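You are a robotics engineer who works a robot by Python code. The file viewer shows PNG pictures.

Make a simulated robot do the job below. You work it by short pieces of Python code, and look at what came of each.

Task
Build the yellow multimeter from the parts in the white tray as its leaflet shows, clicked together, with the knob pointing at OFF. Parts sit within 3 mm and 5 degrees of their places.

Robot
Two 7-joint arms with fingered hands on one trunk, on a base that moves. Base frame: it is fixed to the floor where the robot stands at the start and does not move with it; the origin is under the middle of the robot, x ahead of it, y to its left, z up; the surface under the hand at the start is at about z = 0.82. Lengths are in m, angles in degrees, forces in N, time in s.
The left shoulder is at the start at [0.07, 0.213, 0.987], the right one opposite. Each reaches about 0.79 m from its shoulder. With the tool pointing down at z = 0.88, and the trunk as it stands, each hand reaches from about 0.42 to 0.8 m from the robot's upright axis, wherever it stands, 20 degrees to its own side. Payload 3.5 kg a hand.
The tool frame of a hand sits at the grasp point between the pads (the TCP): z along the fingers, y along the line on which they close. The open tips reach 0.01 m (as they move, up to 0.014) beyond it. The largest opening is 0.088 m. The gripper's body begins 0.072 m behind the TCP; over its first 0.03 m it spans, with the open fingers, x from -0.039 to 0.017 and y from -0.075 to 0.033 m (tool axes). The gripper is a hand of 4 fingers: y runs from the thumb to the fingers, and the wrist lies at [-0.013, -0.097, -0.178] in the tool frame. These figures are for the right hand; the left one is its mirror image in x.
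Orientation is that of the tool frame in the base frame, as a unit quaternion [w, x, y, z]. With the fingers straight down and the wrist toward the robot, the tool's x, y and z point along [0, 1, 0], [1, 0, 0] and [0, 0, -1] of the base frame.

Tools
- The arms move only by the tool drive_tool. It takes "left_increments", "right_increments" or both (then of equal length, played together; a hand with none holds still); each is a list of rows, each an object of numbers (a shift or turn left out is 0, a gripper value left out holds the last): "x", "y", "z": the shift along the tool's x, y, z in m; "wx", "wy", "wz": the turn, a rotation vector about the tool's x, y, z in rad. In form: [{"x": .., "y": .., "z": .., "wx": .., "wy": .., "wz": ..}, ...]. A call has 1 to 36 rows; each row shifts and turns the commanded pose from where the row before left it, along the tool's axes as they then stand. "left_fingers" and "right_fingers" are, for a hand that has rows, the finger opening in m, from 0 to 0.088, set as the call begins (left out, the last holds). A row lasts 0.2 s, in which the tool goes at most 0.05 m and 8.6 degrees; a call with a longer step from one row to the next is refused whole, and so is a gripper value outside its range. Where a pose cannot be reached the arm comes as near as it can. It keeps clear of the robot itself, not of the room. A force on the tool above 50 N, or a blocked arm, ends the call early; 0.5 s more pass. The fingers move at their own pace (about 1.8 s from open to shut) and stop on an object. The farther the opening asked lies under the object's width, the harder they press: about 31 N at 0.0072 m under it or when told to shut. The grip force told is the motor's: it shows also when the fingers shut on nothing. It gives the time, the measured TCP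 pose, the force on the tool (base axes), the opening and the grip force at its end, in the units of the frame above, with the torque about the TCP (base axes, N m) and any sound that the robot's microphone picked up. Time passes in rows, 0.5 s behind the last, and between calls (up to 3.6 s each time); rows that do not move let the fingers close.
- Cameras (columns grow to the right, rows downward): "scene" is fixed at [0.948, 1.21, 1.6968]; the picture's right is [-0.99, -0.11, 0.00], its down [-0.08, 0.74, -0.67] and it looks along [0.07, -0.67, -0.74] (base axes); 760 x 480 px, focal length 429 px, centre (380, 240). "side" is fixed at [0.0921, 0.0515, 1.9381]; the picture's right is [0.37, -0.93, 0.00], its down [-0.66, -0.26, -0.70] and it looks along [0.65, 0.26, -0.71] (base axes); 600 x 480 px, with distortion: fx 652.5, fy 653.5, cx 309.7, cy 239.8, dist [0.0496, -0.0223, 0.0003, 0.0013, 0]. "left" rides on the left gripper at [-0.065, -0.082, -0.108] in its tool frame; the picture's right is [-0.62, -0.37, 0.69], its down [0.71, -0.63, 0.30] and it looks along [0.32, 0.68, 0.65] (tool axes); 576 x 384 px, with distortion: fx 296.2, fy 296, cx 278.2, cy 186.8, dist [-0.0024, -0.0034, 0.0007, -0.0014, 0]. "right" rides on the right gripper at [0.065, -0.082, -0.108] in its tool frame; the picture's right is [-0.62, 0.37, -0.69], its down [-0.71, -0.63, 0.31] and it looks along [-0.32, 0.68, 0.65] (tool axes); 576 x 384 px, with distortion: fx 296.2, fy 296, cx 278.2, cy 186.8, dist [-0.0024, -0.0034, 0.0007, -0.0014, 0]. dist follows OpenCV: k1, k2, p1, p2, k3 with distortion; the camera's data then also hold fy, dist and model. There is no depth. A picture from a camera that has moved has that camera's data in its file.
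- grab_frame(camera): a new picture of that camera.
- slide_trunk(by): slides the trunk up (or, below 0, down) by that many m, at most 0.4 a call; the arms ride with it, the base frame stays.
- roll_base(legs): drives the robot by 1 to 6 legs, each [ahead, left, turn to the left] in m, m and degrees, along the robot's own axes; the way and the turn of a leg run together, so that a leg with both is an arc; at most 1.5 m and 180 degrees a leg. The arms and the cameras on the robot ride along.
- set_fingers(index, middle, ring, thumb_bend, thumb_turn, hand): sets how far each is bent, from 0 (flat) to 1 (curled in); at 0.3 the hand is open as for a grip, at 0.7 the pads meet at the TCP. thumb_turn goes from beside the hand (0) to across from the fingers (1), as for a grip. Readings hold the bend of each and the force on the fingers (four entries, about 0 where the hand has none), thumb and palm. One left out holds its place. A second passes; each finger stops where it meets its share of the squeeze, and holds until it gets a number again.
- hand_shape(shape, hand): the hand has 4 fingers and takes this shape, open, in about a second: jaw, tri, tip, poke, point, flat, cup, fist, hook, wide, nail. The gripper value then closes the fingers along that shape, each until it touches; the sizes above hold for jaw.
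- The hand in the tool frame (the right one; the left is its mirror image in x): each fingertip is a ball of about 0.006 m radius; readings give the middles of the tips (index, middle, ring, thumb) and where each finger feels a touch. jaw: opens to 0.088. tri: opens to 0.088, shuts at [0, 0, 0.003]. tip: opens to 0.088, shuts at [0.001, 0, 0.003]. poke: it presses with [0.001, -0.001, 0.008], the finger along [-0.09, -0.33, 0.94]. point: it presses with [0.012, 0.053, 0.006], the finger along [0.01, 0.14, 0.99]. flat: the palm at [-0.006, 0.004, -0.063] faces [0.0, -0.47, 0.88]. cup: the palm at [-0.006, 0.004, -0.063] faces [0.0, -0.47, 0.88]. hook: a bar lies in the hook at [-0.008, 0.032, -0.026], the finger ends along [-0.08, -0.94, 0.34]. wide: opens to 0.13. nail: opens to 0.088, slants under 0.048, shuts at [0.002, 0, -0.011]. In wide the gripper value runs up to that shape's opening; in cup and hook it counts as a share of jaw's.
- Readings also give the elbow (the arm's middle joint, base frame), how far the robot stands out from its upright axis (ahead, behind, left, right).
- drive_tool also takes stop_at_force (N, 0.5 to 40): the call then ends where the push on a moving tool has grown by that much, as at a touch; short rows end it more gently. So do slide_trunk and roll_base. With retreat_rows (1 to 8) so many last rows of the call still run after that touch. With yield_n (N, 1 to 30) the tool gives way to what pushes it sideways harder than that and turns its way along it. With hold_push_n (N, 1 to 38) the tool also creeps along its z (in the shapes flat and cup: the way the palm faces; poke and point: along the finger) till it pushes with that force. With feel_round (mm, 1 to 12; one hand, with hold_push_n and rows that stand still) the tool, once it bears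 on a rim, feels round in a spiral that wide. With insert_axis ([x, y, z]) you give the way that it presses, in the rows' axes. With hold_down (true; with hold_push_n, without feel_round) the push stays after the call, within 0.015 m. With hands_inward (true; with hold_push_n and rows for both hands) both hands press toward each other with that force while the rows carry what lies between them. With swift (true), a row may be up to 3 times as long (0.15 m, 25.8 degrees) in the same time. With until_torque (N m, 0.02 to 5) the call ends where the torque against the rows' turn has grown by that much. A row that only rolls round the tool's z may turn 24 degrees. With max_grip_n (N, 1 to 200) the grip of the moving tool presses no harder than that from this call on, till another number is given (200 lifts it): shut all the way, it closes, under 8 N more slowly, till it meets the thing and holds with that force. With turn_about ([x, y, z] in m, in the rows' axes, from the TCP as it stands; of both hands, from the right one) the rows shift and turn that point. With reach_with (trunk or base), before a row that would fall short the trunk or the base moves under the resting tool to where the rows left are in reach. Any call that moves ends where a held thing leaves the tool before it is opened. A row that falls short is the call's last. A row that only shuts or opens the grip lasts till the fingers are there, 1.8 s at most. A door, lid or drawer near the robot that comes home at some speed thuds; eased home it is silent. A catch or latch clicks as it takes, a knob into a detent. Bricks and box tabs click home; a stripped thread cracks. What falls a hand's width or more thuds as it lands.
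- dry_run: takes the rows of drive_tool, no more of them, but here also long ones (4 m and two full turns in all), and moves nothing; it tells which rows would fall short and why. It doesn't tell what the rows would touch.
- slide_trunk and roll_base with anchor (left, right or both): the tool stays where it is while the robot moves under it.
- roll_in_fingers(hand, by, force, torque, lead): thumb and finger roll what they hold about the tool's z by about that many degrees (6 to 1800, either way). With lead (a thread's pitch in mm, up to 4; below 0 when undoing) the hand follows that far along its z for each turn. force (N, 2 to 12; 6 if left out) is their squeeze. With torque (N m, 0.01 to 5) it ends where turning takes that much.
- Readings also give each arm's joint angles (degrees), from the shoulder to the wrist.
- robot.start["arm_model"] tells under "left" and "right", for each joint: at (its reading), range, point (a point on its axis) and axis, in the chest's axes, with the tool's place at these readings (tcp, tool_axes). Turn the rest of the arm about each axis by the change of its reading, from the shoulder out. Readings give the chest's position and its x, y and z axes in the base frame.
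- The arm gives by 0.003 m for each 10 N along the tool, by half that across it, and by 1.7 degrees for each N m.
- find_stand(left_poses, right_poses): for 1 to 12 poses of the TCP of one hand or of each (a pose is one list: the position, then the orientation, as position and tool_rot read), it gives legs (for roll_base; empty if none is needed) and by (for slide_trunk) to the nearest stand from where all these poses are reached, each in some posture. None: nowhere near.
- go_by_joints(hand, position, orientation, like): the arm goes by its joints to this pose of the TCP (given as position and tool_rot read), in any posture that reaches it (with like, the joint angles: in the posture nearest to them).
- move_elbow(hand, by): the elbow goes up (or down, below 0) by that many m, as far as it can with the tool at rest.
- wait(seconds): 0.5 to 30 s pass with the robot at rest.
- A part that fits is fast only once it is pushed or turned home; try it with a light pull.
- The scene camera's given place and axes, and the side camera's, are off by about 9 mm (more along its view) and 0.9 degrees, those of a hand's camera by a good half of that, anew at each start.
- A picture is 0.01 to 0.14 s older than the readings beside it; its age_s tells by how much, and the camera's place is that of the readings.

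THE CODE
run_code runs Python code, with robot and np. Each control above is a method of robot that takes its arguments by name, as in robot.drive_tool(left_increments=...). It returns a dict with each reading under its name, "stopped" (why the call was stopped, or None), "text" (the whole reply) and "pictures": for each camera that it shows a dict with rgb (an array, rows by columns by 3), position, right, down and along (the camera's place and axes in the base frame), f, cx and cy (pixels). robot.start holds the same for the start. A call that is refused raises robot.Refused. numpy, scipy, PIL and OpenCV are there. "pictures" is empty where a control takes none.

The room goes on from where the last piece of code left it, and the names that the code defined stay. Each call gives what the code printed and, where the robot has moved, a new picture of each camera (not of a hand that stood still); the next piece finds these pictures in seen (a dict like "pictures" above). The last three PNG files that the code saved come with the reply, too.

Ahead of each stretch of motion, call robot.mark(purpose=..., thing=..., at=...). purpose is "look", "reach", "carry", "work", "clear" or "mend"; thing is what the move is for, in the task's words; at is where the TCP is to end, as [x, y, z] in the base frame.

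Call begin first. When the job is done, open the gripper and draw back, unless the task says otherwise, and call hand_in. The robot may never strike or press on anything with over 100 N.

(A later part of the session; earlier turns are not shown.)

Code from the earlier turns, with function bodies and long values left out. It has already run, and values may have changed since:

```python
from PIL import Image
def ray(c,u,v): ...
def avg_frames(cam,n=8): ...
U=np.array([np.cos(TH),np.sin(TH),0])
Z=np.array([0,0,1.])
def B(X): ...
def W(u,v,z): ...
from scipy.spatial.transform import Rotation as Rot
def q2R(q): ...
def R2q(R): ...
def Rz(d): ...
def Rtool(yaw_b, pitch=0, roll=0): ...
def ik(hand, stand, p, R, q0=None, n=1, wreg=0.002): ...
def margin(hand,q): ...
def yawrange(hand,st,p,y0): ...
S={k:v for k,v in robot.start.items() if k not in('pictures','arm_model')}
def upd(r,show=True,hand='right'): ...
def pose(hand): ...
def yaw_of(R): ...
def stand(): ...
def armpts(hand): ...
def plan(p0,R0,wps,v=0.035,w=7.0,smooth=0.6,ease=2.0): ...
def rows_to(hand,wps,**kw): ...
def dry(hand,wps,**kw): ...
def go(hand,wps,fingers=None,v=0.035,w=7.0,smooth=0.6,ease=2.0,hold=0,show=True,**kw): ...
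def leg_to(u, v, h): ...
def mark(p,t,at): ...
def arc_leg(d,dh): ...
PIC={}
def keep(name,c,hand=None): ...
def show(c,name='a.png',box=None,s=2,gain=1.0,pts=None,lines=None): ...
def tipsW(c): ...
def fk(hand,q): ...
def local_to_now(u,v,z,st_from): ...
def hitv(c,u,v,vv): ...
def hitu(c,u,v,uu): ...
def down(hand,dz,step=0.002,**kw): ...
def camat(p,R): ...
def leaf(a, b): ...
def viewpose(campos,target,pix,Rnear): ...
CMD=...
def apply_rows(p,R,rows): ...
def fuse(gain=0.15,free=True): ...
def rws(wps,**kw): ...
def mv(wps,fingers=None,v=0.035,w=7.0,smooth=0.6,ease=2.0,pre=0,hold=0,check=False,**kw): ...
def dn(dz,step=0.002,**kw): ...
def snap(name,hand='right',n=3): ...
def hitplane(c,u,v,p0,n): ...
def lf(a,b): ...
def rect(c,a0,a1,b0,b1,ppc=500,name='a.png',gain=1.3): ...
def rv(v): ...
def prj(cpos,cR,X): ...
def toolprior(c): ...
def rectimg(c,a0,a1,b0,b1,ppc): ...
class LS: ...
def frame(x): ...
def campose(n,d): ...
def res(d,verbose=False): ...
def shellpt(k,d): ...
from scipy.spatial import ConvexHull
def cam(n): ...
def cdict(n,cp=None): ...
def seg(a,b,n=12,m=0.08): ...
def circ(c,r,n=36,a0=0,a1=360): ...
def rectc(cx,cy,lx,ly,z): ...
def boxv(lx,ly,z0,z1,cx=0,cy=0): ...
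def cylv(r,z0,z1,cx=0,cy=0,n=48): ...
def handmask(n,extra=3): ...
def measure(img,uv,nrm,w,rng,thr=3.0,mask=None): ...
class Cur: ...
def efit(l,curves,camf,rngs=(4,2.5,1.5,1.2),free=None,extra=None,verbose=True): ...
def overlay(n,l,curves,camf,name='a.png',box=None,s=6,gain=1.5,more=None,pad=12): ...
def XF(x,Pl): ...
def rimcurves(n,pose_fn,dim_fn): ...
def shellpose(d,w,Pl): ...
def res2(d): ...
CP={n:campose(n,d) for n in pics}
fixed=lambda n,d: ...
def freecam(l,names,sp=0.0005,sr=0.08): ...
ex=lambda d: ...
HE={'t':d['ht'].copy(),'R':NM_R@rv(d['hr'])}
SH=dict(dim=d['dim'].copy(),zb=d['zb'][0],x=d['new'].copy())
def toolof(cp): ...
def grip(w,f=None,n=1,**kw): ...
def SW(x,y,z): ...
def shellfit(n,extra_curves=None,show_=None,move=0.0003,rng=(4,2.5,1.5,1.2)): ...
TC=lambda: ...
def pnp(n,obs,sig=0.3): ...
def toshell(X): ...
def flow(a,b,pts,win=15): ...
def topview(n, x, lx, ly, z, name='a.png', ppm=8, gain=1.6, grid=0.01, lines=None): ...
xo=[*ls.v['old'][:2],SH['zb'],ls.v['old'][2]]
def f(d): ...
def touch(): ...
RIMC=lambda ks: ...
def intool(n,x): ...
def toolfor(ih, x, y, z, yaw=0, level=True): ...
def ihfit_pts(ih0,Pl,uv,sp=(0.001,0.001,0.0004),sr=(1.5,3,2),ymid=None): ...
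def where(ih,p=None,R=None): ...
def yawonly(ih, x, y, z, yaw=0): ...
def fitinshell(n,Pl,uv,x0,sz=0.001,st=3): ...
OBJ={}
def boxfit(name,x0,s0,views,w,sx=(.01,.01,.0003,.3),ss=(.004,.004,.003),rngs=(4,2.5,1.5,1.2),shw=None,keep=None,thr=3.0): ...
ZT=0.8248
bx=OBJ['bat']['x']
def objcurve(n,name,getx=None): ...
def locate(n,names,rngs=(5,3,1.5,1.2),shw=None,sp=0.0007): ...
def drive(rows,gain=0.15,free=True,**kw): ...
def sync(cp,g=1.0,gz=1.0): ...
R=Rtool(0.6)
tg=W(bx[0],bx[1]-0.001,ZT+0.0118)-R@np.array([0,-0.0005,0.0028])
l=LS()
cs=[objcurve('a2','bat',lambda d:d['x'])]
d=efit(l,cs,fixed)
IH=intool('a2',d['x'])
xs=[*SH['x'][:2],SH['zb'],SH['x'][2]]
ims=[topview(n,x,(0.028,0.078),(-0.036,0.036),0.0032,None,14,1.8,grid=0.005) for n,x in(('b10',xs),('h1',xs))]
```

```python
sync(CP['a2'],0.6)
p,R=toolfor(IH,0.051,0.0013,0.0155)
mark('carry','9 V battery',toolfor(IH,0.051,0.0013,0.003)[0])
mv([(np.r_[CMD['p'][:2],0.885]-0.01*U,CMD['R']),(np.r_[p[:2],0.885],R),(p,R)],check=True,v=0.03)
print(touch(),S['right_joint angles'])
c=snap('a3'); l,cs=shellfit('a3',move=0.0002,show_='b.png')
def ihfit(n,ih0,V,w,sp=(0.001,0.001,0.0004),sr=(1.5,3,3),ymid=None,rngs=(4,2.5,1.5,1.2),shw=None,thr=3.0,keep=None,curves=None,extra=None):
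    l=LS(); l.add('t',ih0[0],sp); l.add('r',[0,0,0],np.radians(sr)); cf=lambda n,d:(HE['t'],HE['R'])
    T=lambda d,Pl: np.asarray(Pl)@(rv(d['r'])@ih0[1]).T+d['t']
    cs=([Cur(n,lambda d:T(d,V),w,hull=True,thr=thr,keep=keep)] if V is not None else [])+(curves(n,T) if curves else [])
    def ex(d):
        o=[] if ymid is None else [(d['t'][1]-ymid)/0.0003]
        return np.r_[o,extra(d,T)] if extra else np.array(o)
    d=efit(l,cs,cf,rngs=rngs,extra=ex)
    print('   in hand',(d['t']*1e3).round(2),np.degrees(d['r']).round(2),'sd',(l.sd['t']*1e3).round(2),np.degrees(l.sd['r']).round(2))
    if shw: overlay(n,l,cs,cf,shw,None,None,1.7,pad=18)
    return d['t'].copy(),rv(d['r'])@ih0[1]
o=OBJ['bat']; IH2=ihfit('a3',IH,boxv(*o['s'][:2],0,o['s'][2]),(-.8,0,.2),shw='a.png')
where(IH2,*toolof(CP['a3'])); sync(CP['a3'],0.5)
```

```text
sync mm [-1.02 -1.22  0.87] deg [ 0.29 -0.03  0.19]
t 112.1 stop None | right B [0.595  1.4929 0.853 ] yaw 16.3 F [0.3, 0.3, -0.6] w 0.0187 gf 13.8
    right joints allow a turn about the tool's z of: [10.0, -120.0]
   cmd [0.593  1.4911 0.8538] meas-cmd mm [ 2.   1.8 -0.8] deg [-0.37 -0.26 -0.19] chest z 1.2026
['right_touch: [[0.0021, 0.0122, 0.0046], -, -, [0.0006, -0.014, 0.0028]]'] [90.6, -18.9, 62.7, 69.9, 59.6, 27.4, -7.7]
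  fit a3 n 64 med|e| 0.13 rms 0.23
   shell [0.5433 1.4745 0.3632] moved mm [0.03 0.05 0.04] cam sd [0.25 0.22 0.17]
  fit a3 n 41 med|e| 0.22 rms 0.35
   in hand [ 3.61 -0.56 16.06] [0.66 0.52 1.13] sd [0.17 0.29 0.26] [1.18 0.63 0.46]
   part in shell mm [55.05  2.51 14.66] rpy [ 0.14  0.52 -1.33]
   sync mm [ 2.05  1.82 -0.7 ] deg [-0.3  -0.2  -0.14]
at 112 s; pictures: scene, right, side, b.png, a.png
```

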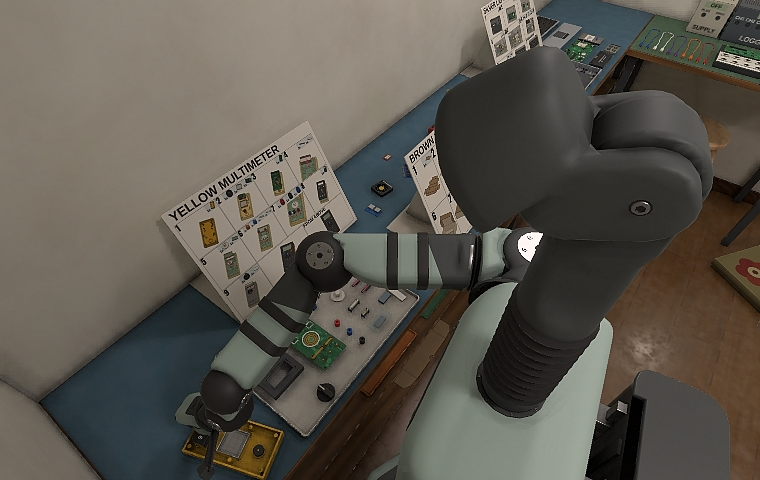

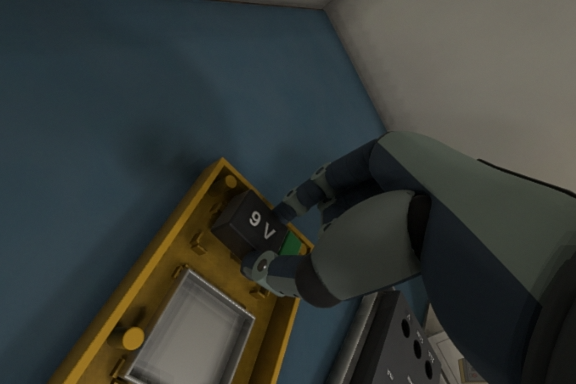

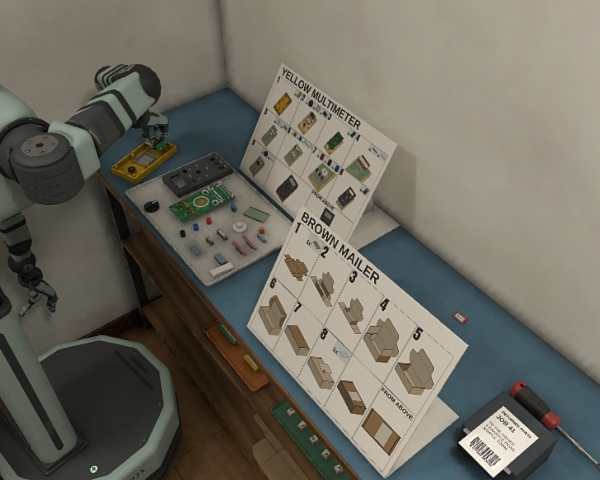

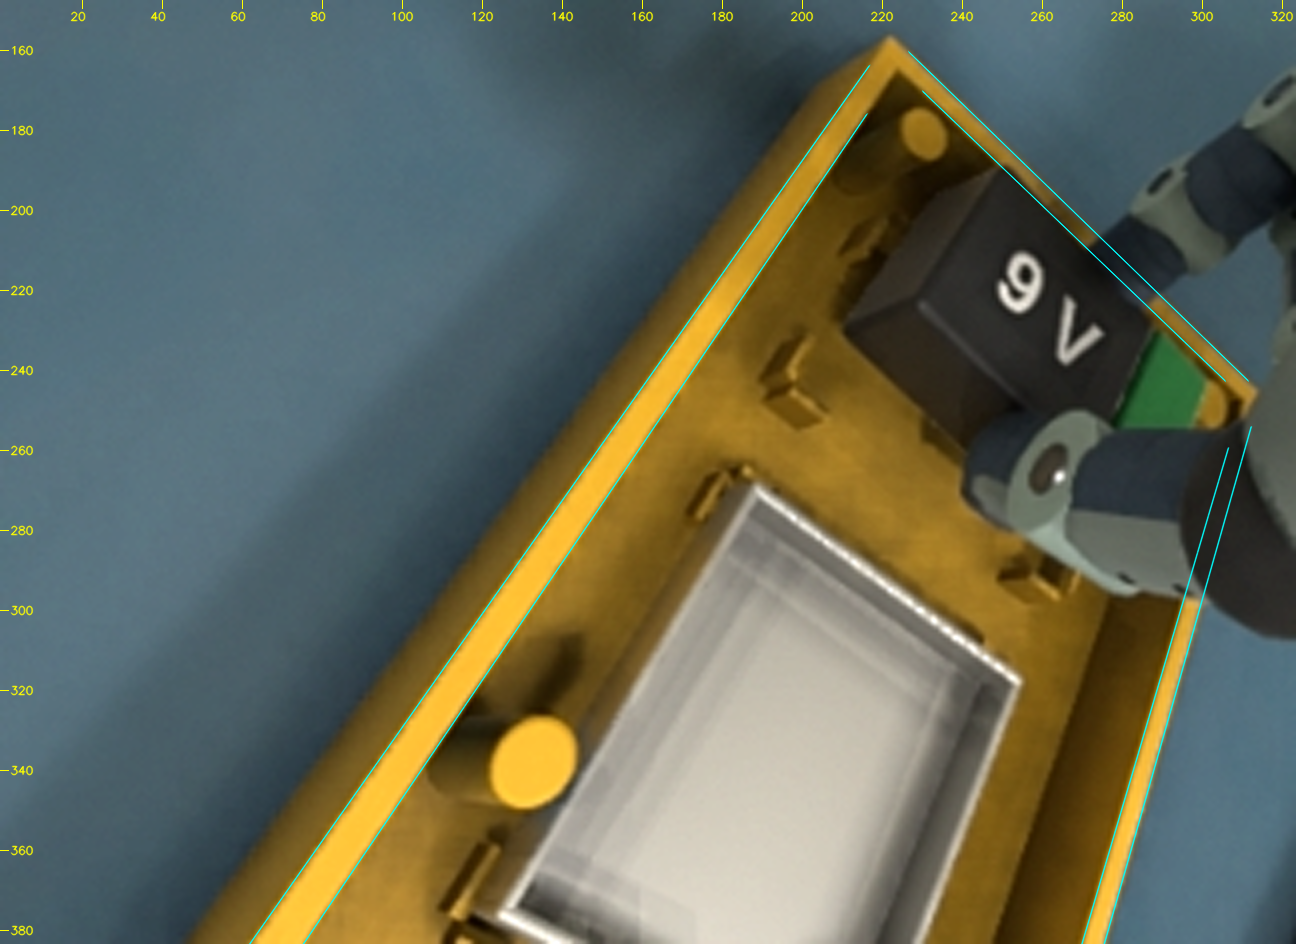

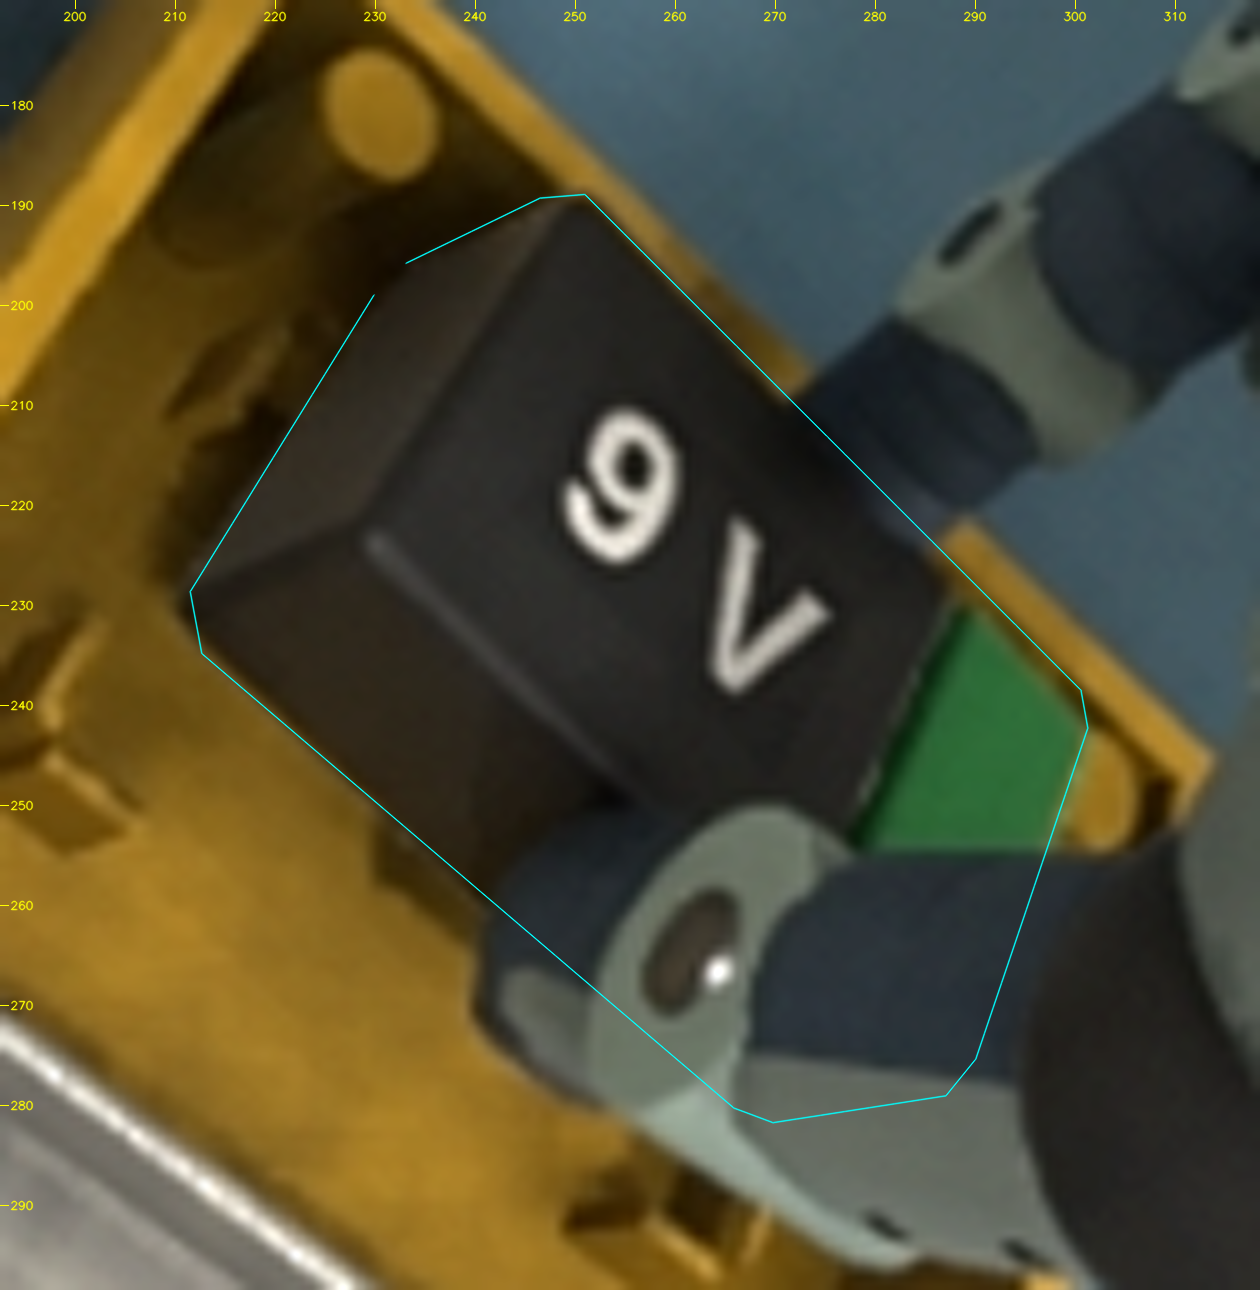

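```python
def backproj(ih,uv,z):
    c=TC(); r=ih[1].T@ray(c,*uv); o=ih[1].T@(HE['t']-ih[0]); return o+r*(z-o[2])/r[2]
hb=OBJ['bat']['s'][2]
Pl=np.array([backproj(IH,uv,z) for uv,z in [((255,218),hb),((265.7,239.3),hb),((274,230.7),hb),((229,228),hb),((248.3,190.5),hb),((209.3,235.5),0),((301.5,240.5),hb)]])
BPl=Pl
IH2=ihfit_pts(IH,Pl,[(256,216),(265.8,237.7),(274.7,230.3),(229.5,223.3),(251,188.5),(211,230),(301,241.5)],ymid=-0.0009,sr=(3,3,4))
where(IH2,*toolof(CP['a3']))
p,R=yawonly(IH2,0.051,0.0013,0.0105)
mv([(p+0.003*Z,R),(p,R)],v=0.002,gain=0,smooth=0,ease=0.5)
c=snap('a4'); l,cs=shellfit('a4',move=0.00001); where(IH2,*toolof(CP['a4'])); sync(CP['a4'],0.5)
print(flow('a3','a4',[(256,218),(267,231),(229,223)]))
show(c,'a.png',(180,160,330,300),9,1.8)
```

```text
in hand [ 3.66 -0.61 16.31] [-0.65  1.04  3.38] sd [0.22 0.25 0.27] [0.54 0.45 0.29] res [ 0.2 -0.2 -0.2 -0.1 -0.3 -0.4  0.3  0.1  0.2 -0.2 -1.   0.5  0.4  0.4  0.2]
   part in shell mm [55.01  2.57 14.4 ] rpy [ 0.6  -0.81 -3.58]
t 113.1 stop None | right B [0.5931 1.4903 0.8468] yaw 19.4 F [-0.6, -0.7, -0.7] w 0.0187 gf 14.4
    right joints allow a turn about the tool's z of: [20.0, -110.0]
   cmd [0.5923 1.4906 0.8491] meas-cmd mm [ 0.9 -0.3 -2.3] deg [-0.34  0.05 -0.49] chest z 1.2026
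  fit a4 n 66 med|e| 0.12 rms 0.21
   shell [0.5433 1.4745 0.3632] moved mm [0. 0. 0.] cam sd [0.19 0.09 0.16]
   part in shell mm [52.52  0.88  9.33] rpy [ 0.51 -0.64 -0.38]
   sync mm [ 1.55  0.22 -1.16] deg [-0.28  0.02 -0.38]
[[ 0.02 -0.02  1.  ]
 [-0.01 -0.02  1.  ]
 [-0.03  0.05  0.98]]
at 113 s; pictures: scene, right, side, a.png
```

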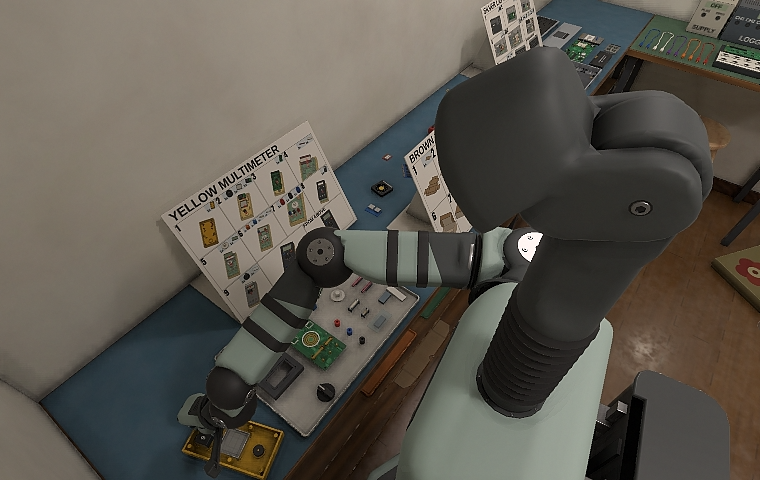

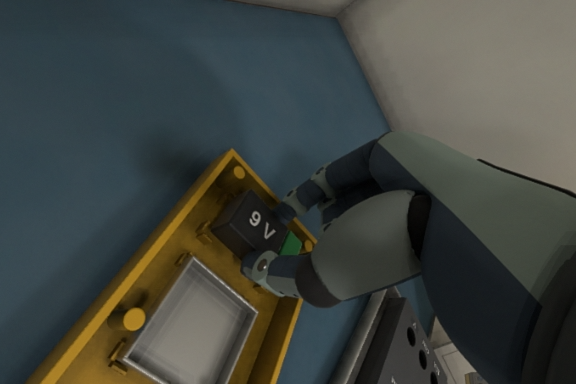

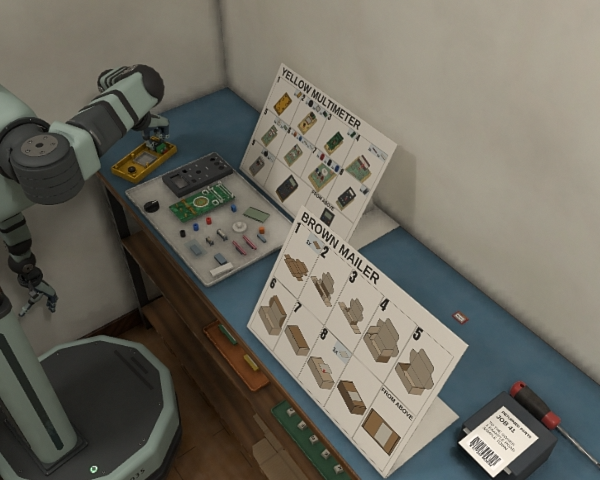

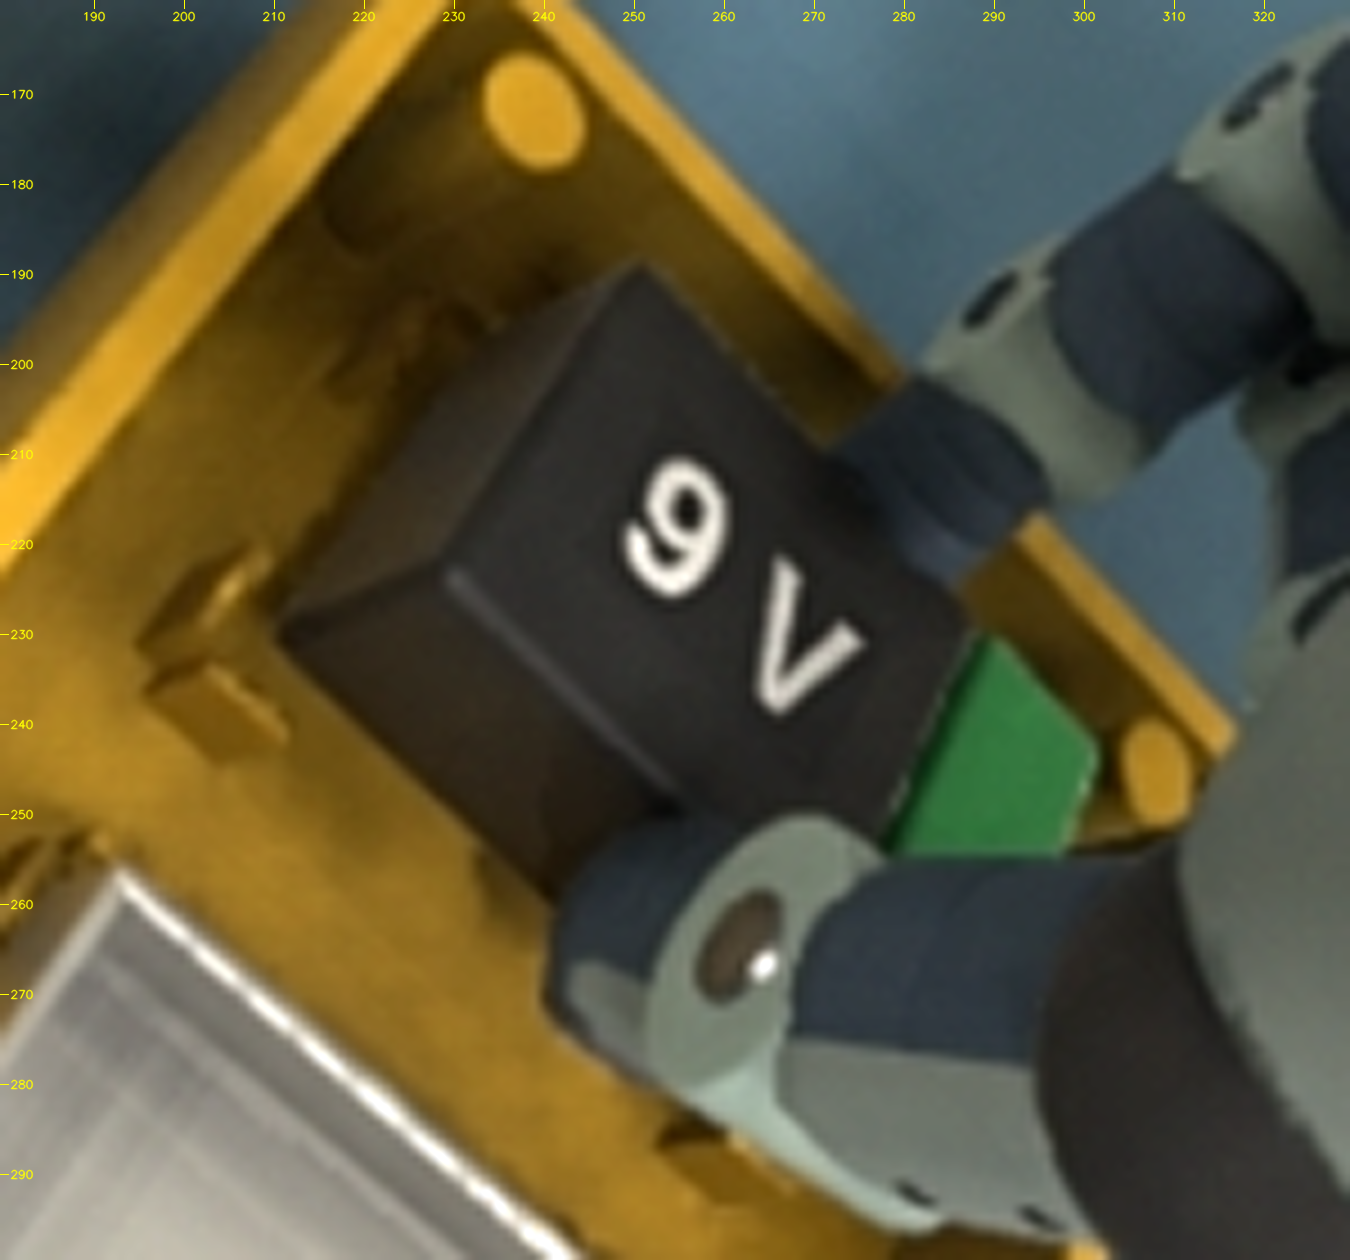

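```python
sync(CP['a4'],0.85)
p,R=yawonly(IH2,0.051,0.0013,0.0093)
mv([(p,R)],v=0.002,gain=0)
mark('work','9 V battery',CMD['p']-0.006*Z)
dn(0.010,step=0.001,stop_at_force=10)
c=snap('a5'); l,cs=shellfit('a5'); where(IH2,*toolof(CP['a5'])); print(touch(),S['right_finger forces'])
print(flow('a3','a5',[(256,218),(267,231),(229,223)]))
show(c,'a.png',(180,150,330,300),9,1.8)
```

```text
sync mm [0.78 0.11 0.  ] deg [-0.14  0.01 -0.19]
t 113.8 stop None | right B [0.5931 1.4897 0.8477] yaw 20.0 F [0.9, 0.0, -1.4] w 0.0187 gf 14.1
    right joints allow a turn about the tool's z of: [20.0, -110.0]
   cmd [0.5923 1.4907 0.8479] meas-cmd mm [ 0.8 -1.  -0.2] deg [-0.08  0.04  0.15] chest z 1.2028
t 115.9 stop None | right B [0.5925 1.49   0.8406] yaw 20.0 F [0.1, 0.5, 3.4] w 0.0188 gf 13.7
    right joints allow a turn about the tool's z of: [20.0, -110.0]
   cmd [0.5923 1.4907 0.8379] meas-cmd mm [ 0.3 -0.7  2.7] deg [-0.11 -0.07  0.15] chest z 1.2026
  fit a5 n 61 med|e| 0.11 rms 0.17
   shell [0.5432 1.4744 0.3606] moved mm [-0.11 -0.11 -0.15] cam sd [0.31 0.28 0.16]
   part in shell mm [51.69  1.47  1.93] rpy [ 0.44 -0.67  0.24]
['right_touch: [[0.0015, 0.0121, 0.0041], -, -, [0.0022, -0.0139, 0.0019]]'] [14.4, 0.0, 0.0, 0.0, 14.2, 0.0]
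[[ 0.81 -0.91  0.98]
 [ 0.86 -1.03  0.99]
 [ 0.71 -0.73  0.92]]
at 116 s; pictures: scene, right, side, a.png
```

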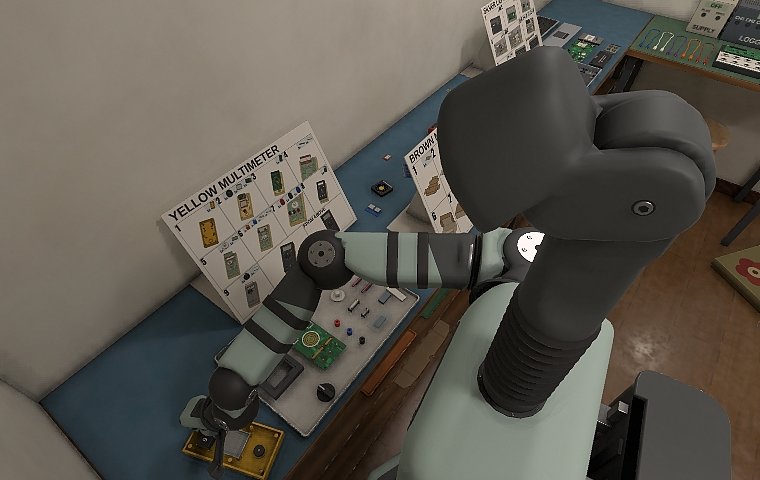

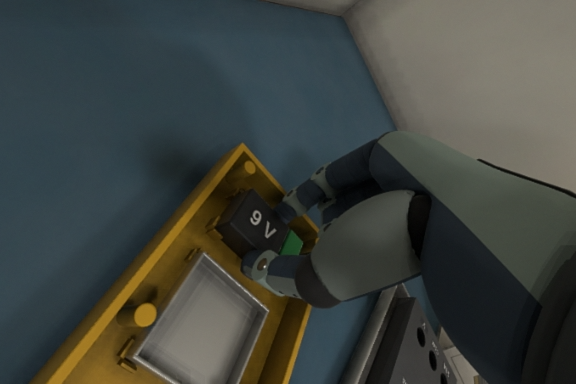

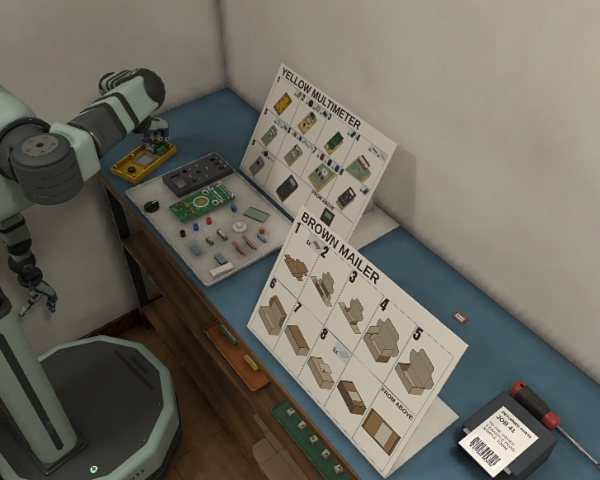

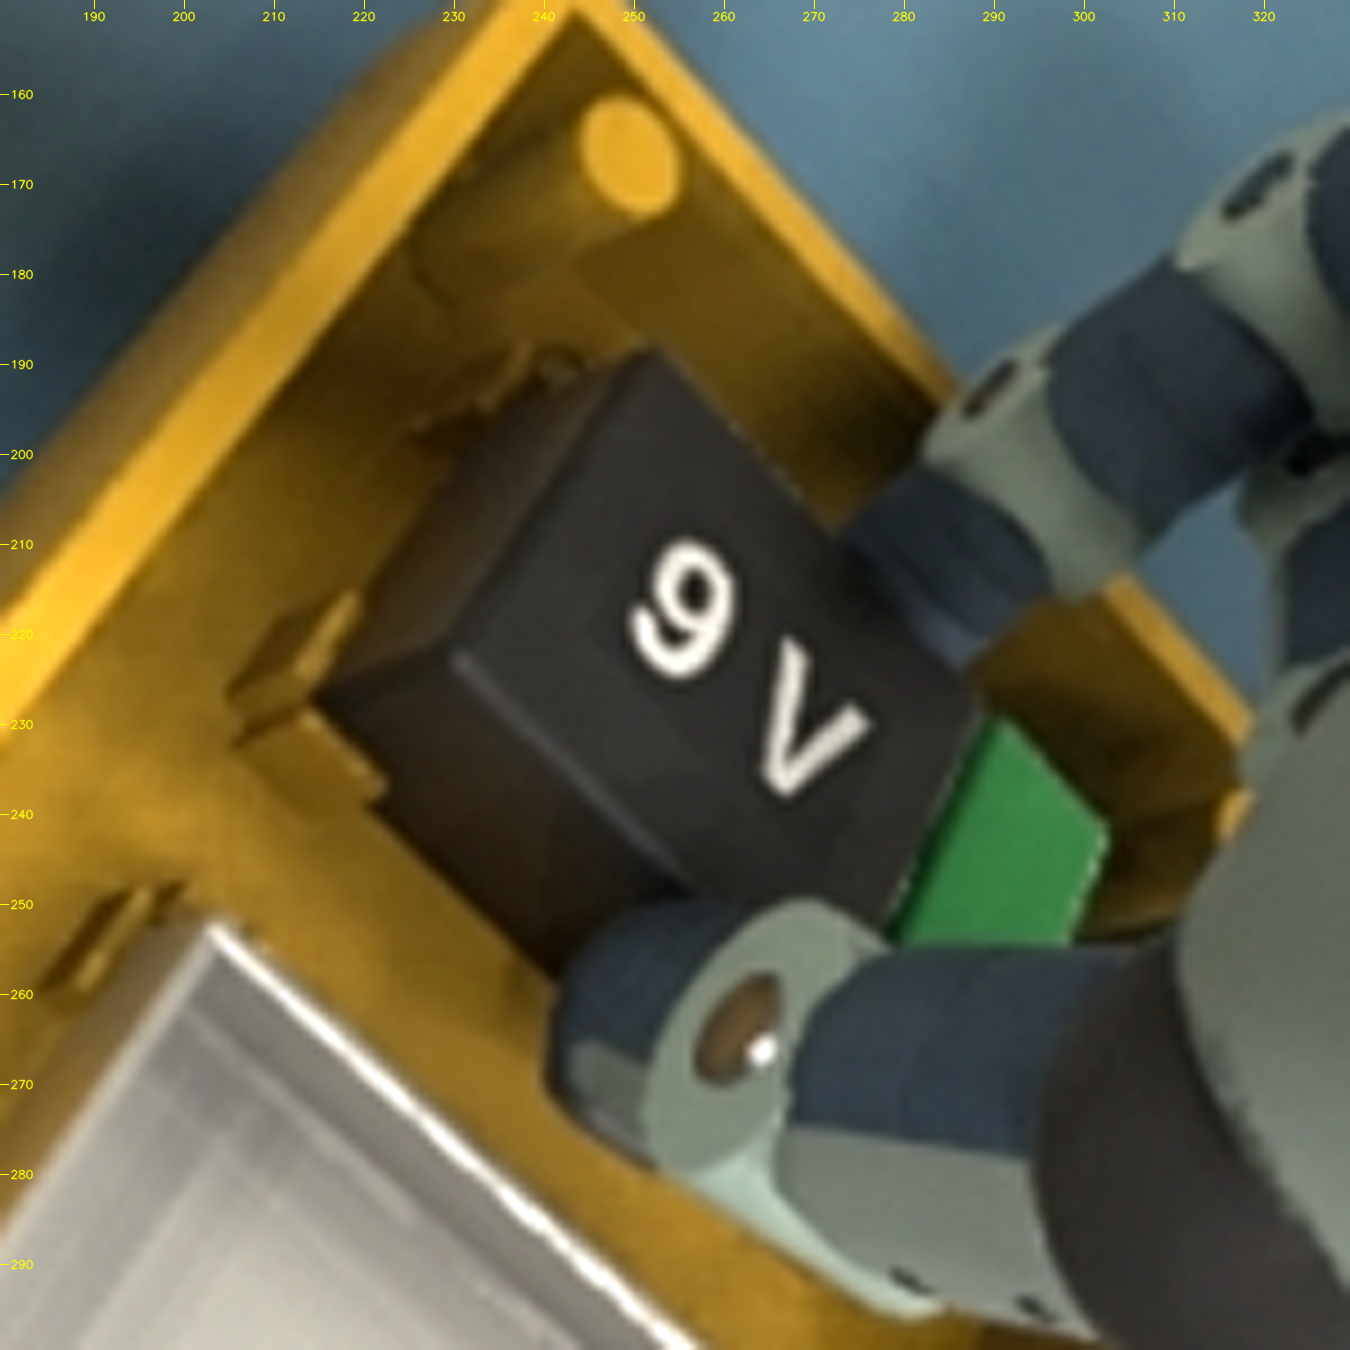

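```python
drive([{}]*5,hold_push_n=10)
c=snap('a6'); l,cs=shellfit('a6'); where(IH2,*toolof(CP['a6'])); print(touch(),S['right_finger forces'])
print(flow('a3','a6',[(256,218),(267,231),(229,223)]))
show(c,'a.png',(180,150,330,300),9,1.8)
```

```text
t 117.1 stop None | right B [0.5921 1.4899 0.8385] yaw 20.0 F [-0.4, 0.8, 10.5] w 0.0188 gf 13.8
    right joints allow a turn about the tool's z of: [20.0, -110.0]
   cmd [0.5923 1.4907 0.8355] meas-cmd mm [-0.1 -0.8  3. ] deg [ 0.17 -0.29  0.15] chest z 1.203
  fit a6 n 61 med|e| 0.10 rms 0.16
   shell [0.5431 1.4744 0.3605] moved mm [-0.1   0.02 -0.01] cam sd [0.31 0.28 0.15]
   part in shell mm [51.73  1.49  1.11] rpy [ 0.58 -0.85  0.21]
['right_touch: [[0.0009, 0.0116, 0.0036], -, -, [0.0031, -0.0141, 0.0014]]'] [14.5, 0.0, 0.0, 0.0, 15.0, 0.0]
[[ 1.85 -1.31  0.96]
 [ 1.76 -1.35  0.97]
 [ 1.54 -1.17  0.89]]
at 117 s; pictures: scene, side, a.png
```

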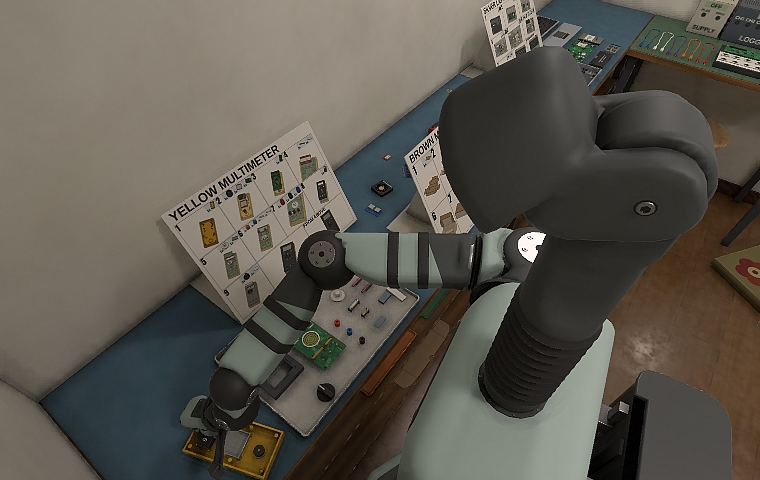

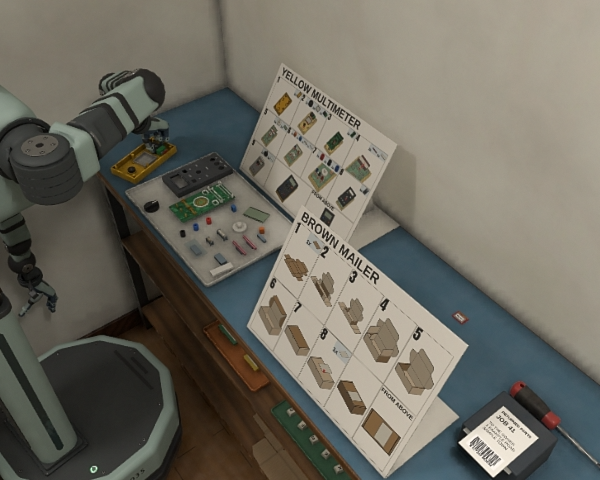

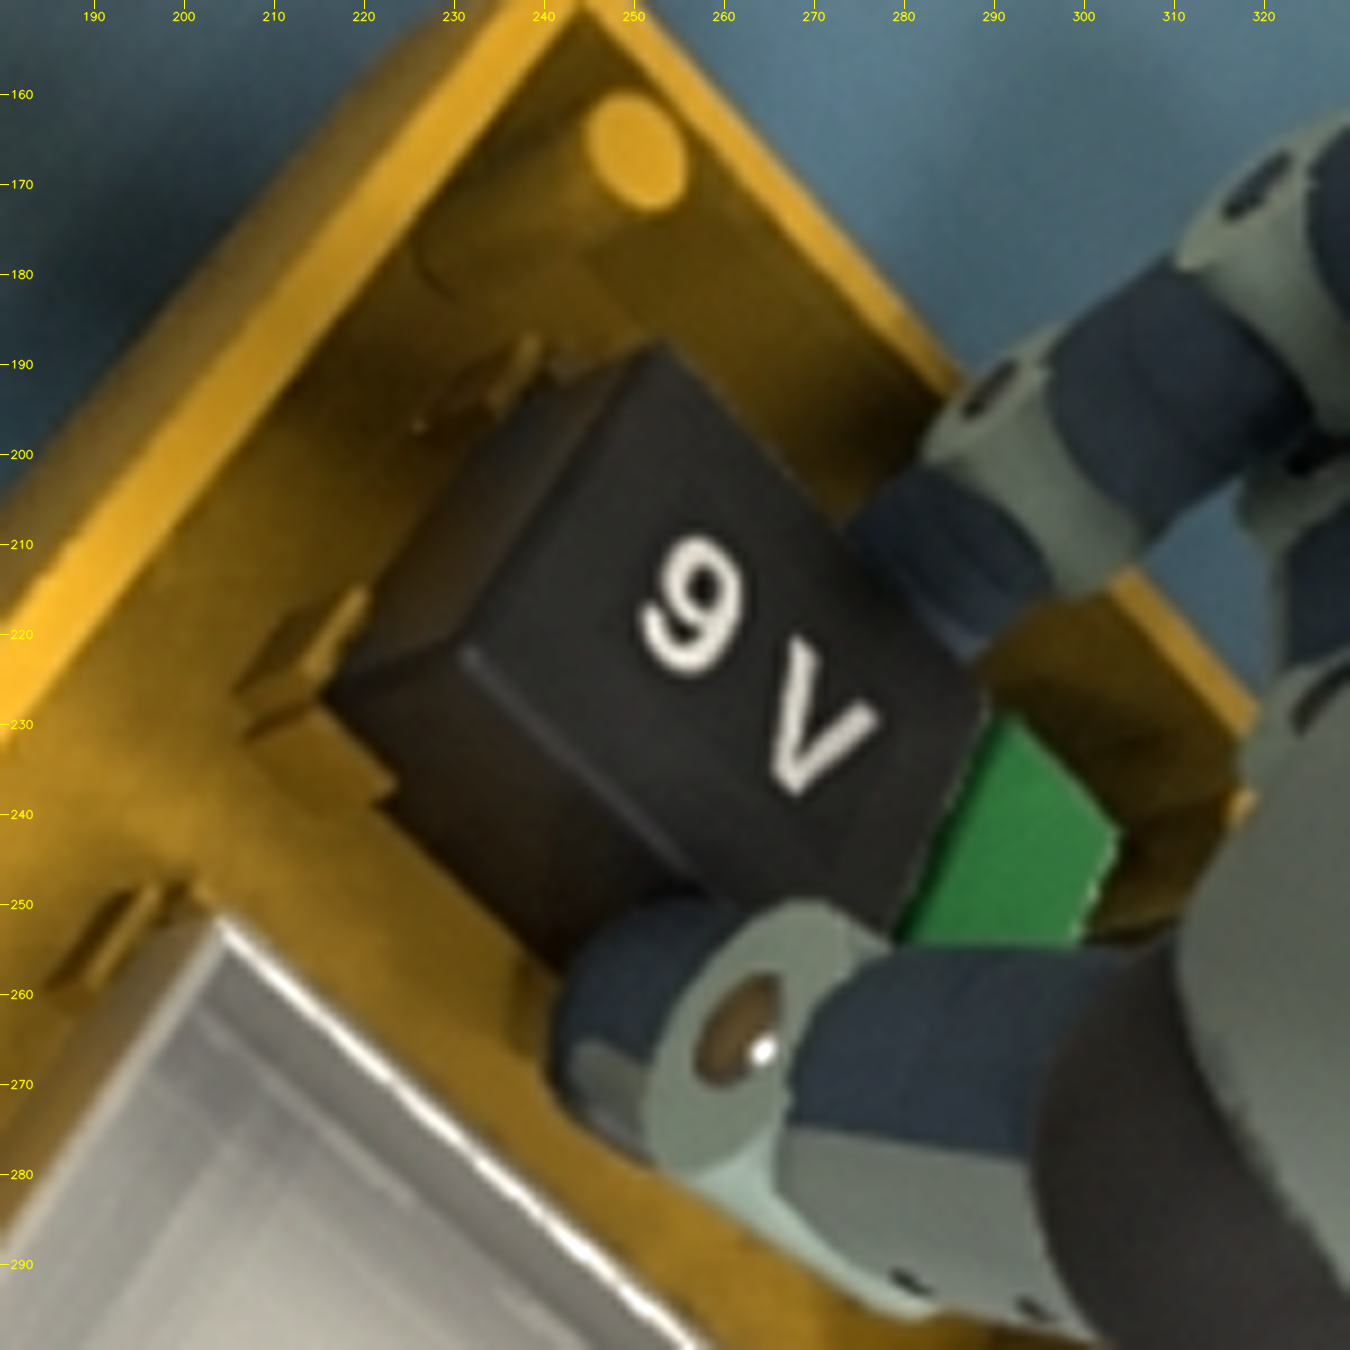

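```python
drive([{}]*4,hold_push_n=18)
print(touch(),S['right_finger forces'])
c=snap('a7'); l,cs=shellfit('a7'); sync(CP['a7'],0.5)
p_true=toolof(CP['a7'])[0]
mv([(np.r_[CMD['p'][:2],p_true[2]+0.0035],CMD['R'])],v=0.004,gain=0)
c=snap('a8')
print('label',flow('a7','a8',[(258,216),(269,230)]).tolist(),'post, corner, shield',flow('a7','a8',[(251,166),(245,143),(205,252)]).tolist())
show(c,'a.png',(180,150,330,300),9,1.8)
```

```text
t 118.1 stop None | right B [0.5924 1.4913 0.8379] yaw 20.0 F [-2.1, 1.0, 14.0] w 0.0193 gf 13.8
    right joints allow a turn about the tool's z of: [10.0, -110.0]
   cmd [0.5923 1.4907 0.8338] meas-cmd mm [0.1 0.6 4. ] deg [ 0.13 -0.4   0.15] chest z 1.2033
['right_touch: [[0.0017, 0.0116, 0.003], -, -, [0.0026, -0.0137, 0.002]]'] [16.8, 0.0, 0.0, 0.1, 15.5, 0.0]
  fit a7 n 59 med|e| 0.10 rms 0.18
   shell [0.5429 1.4745 0.3614] moved mm [-0.12  0.03  0.05] cam sd [0.31 0.29 0.15]
   sync mm [ 0.68  0.47 -0.76] deg [ 0.13 -0.28  0.05]
t 119.1 stop None | right B [0.5924 1.4913 0.8377] yaw 20.0 F [0.9, 0.4, 3.4] w 0.0192 gf 14.2
    right joints allow a turn about the tool's z of: [20.0, -110.0]
   cmd [0.5926 1.4909 0.8405] meas-cmd mm [-0.3  0.4 -2.8] deg [ 0.18 -0.3   0.13] chest z 1.2032
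label [[-1.34, 0.28, 0.95], [-1.27, -0.18, 0.97]] post, corner, shield [[-1.26, 0.52, 0.97], [-1.29, 0.42, 0.97], [-1.33, 0.19, 0.95]]
at 119 s; pictures: scene, side, a.png
```

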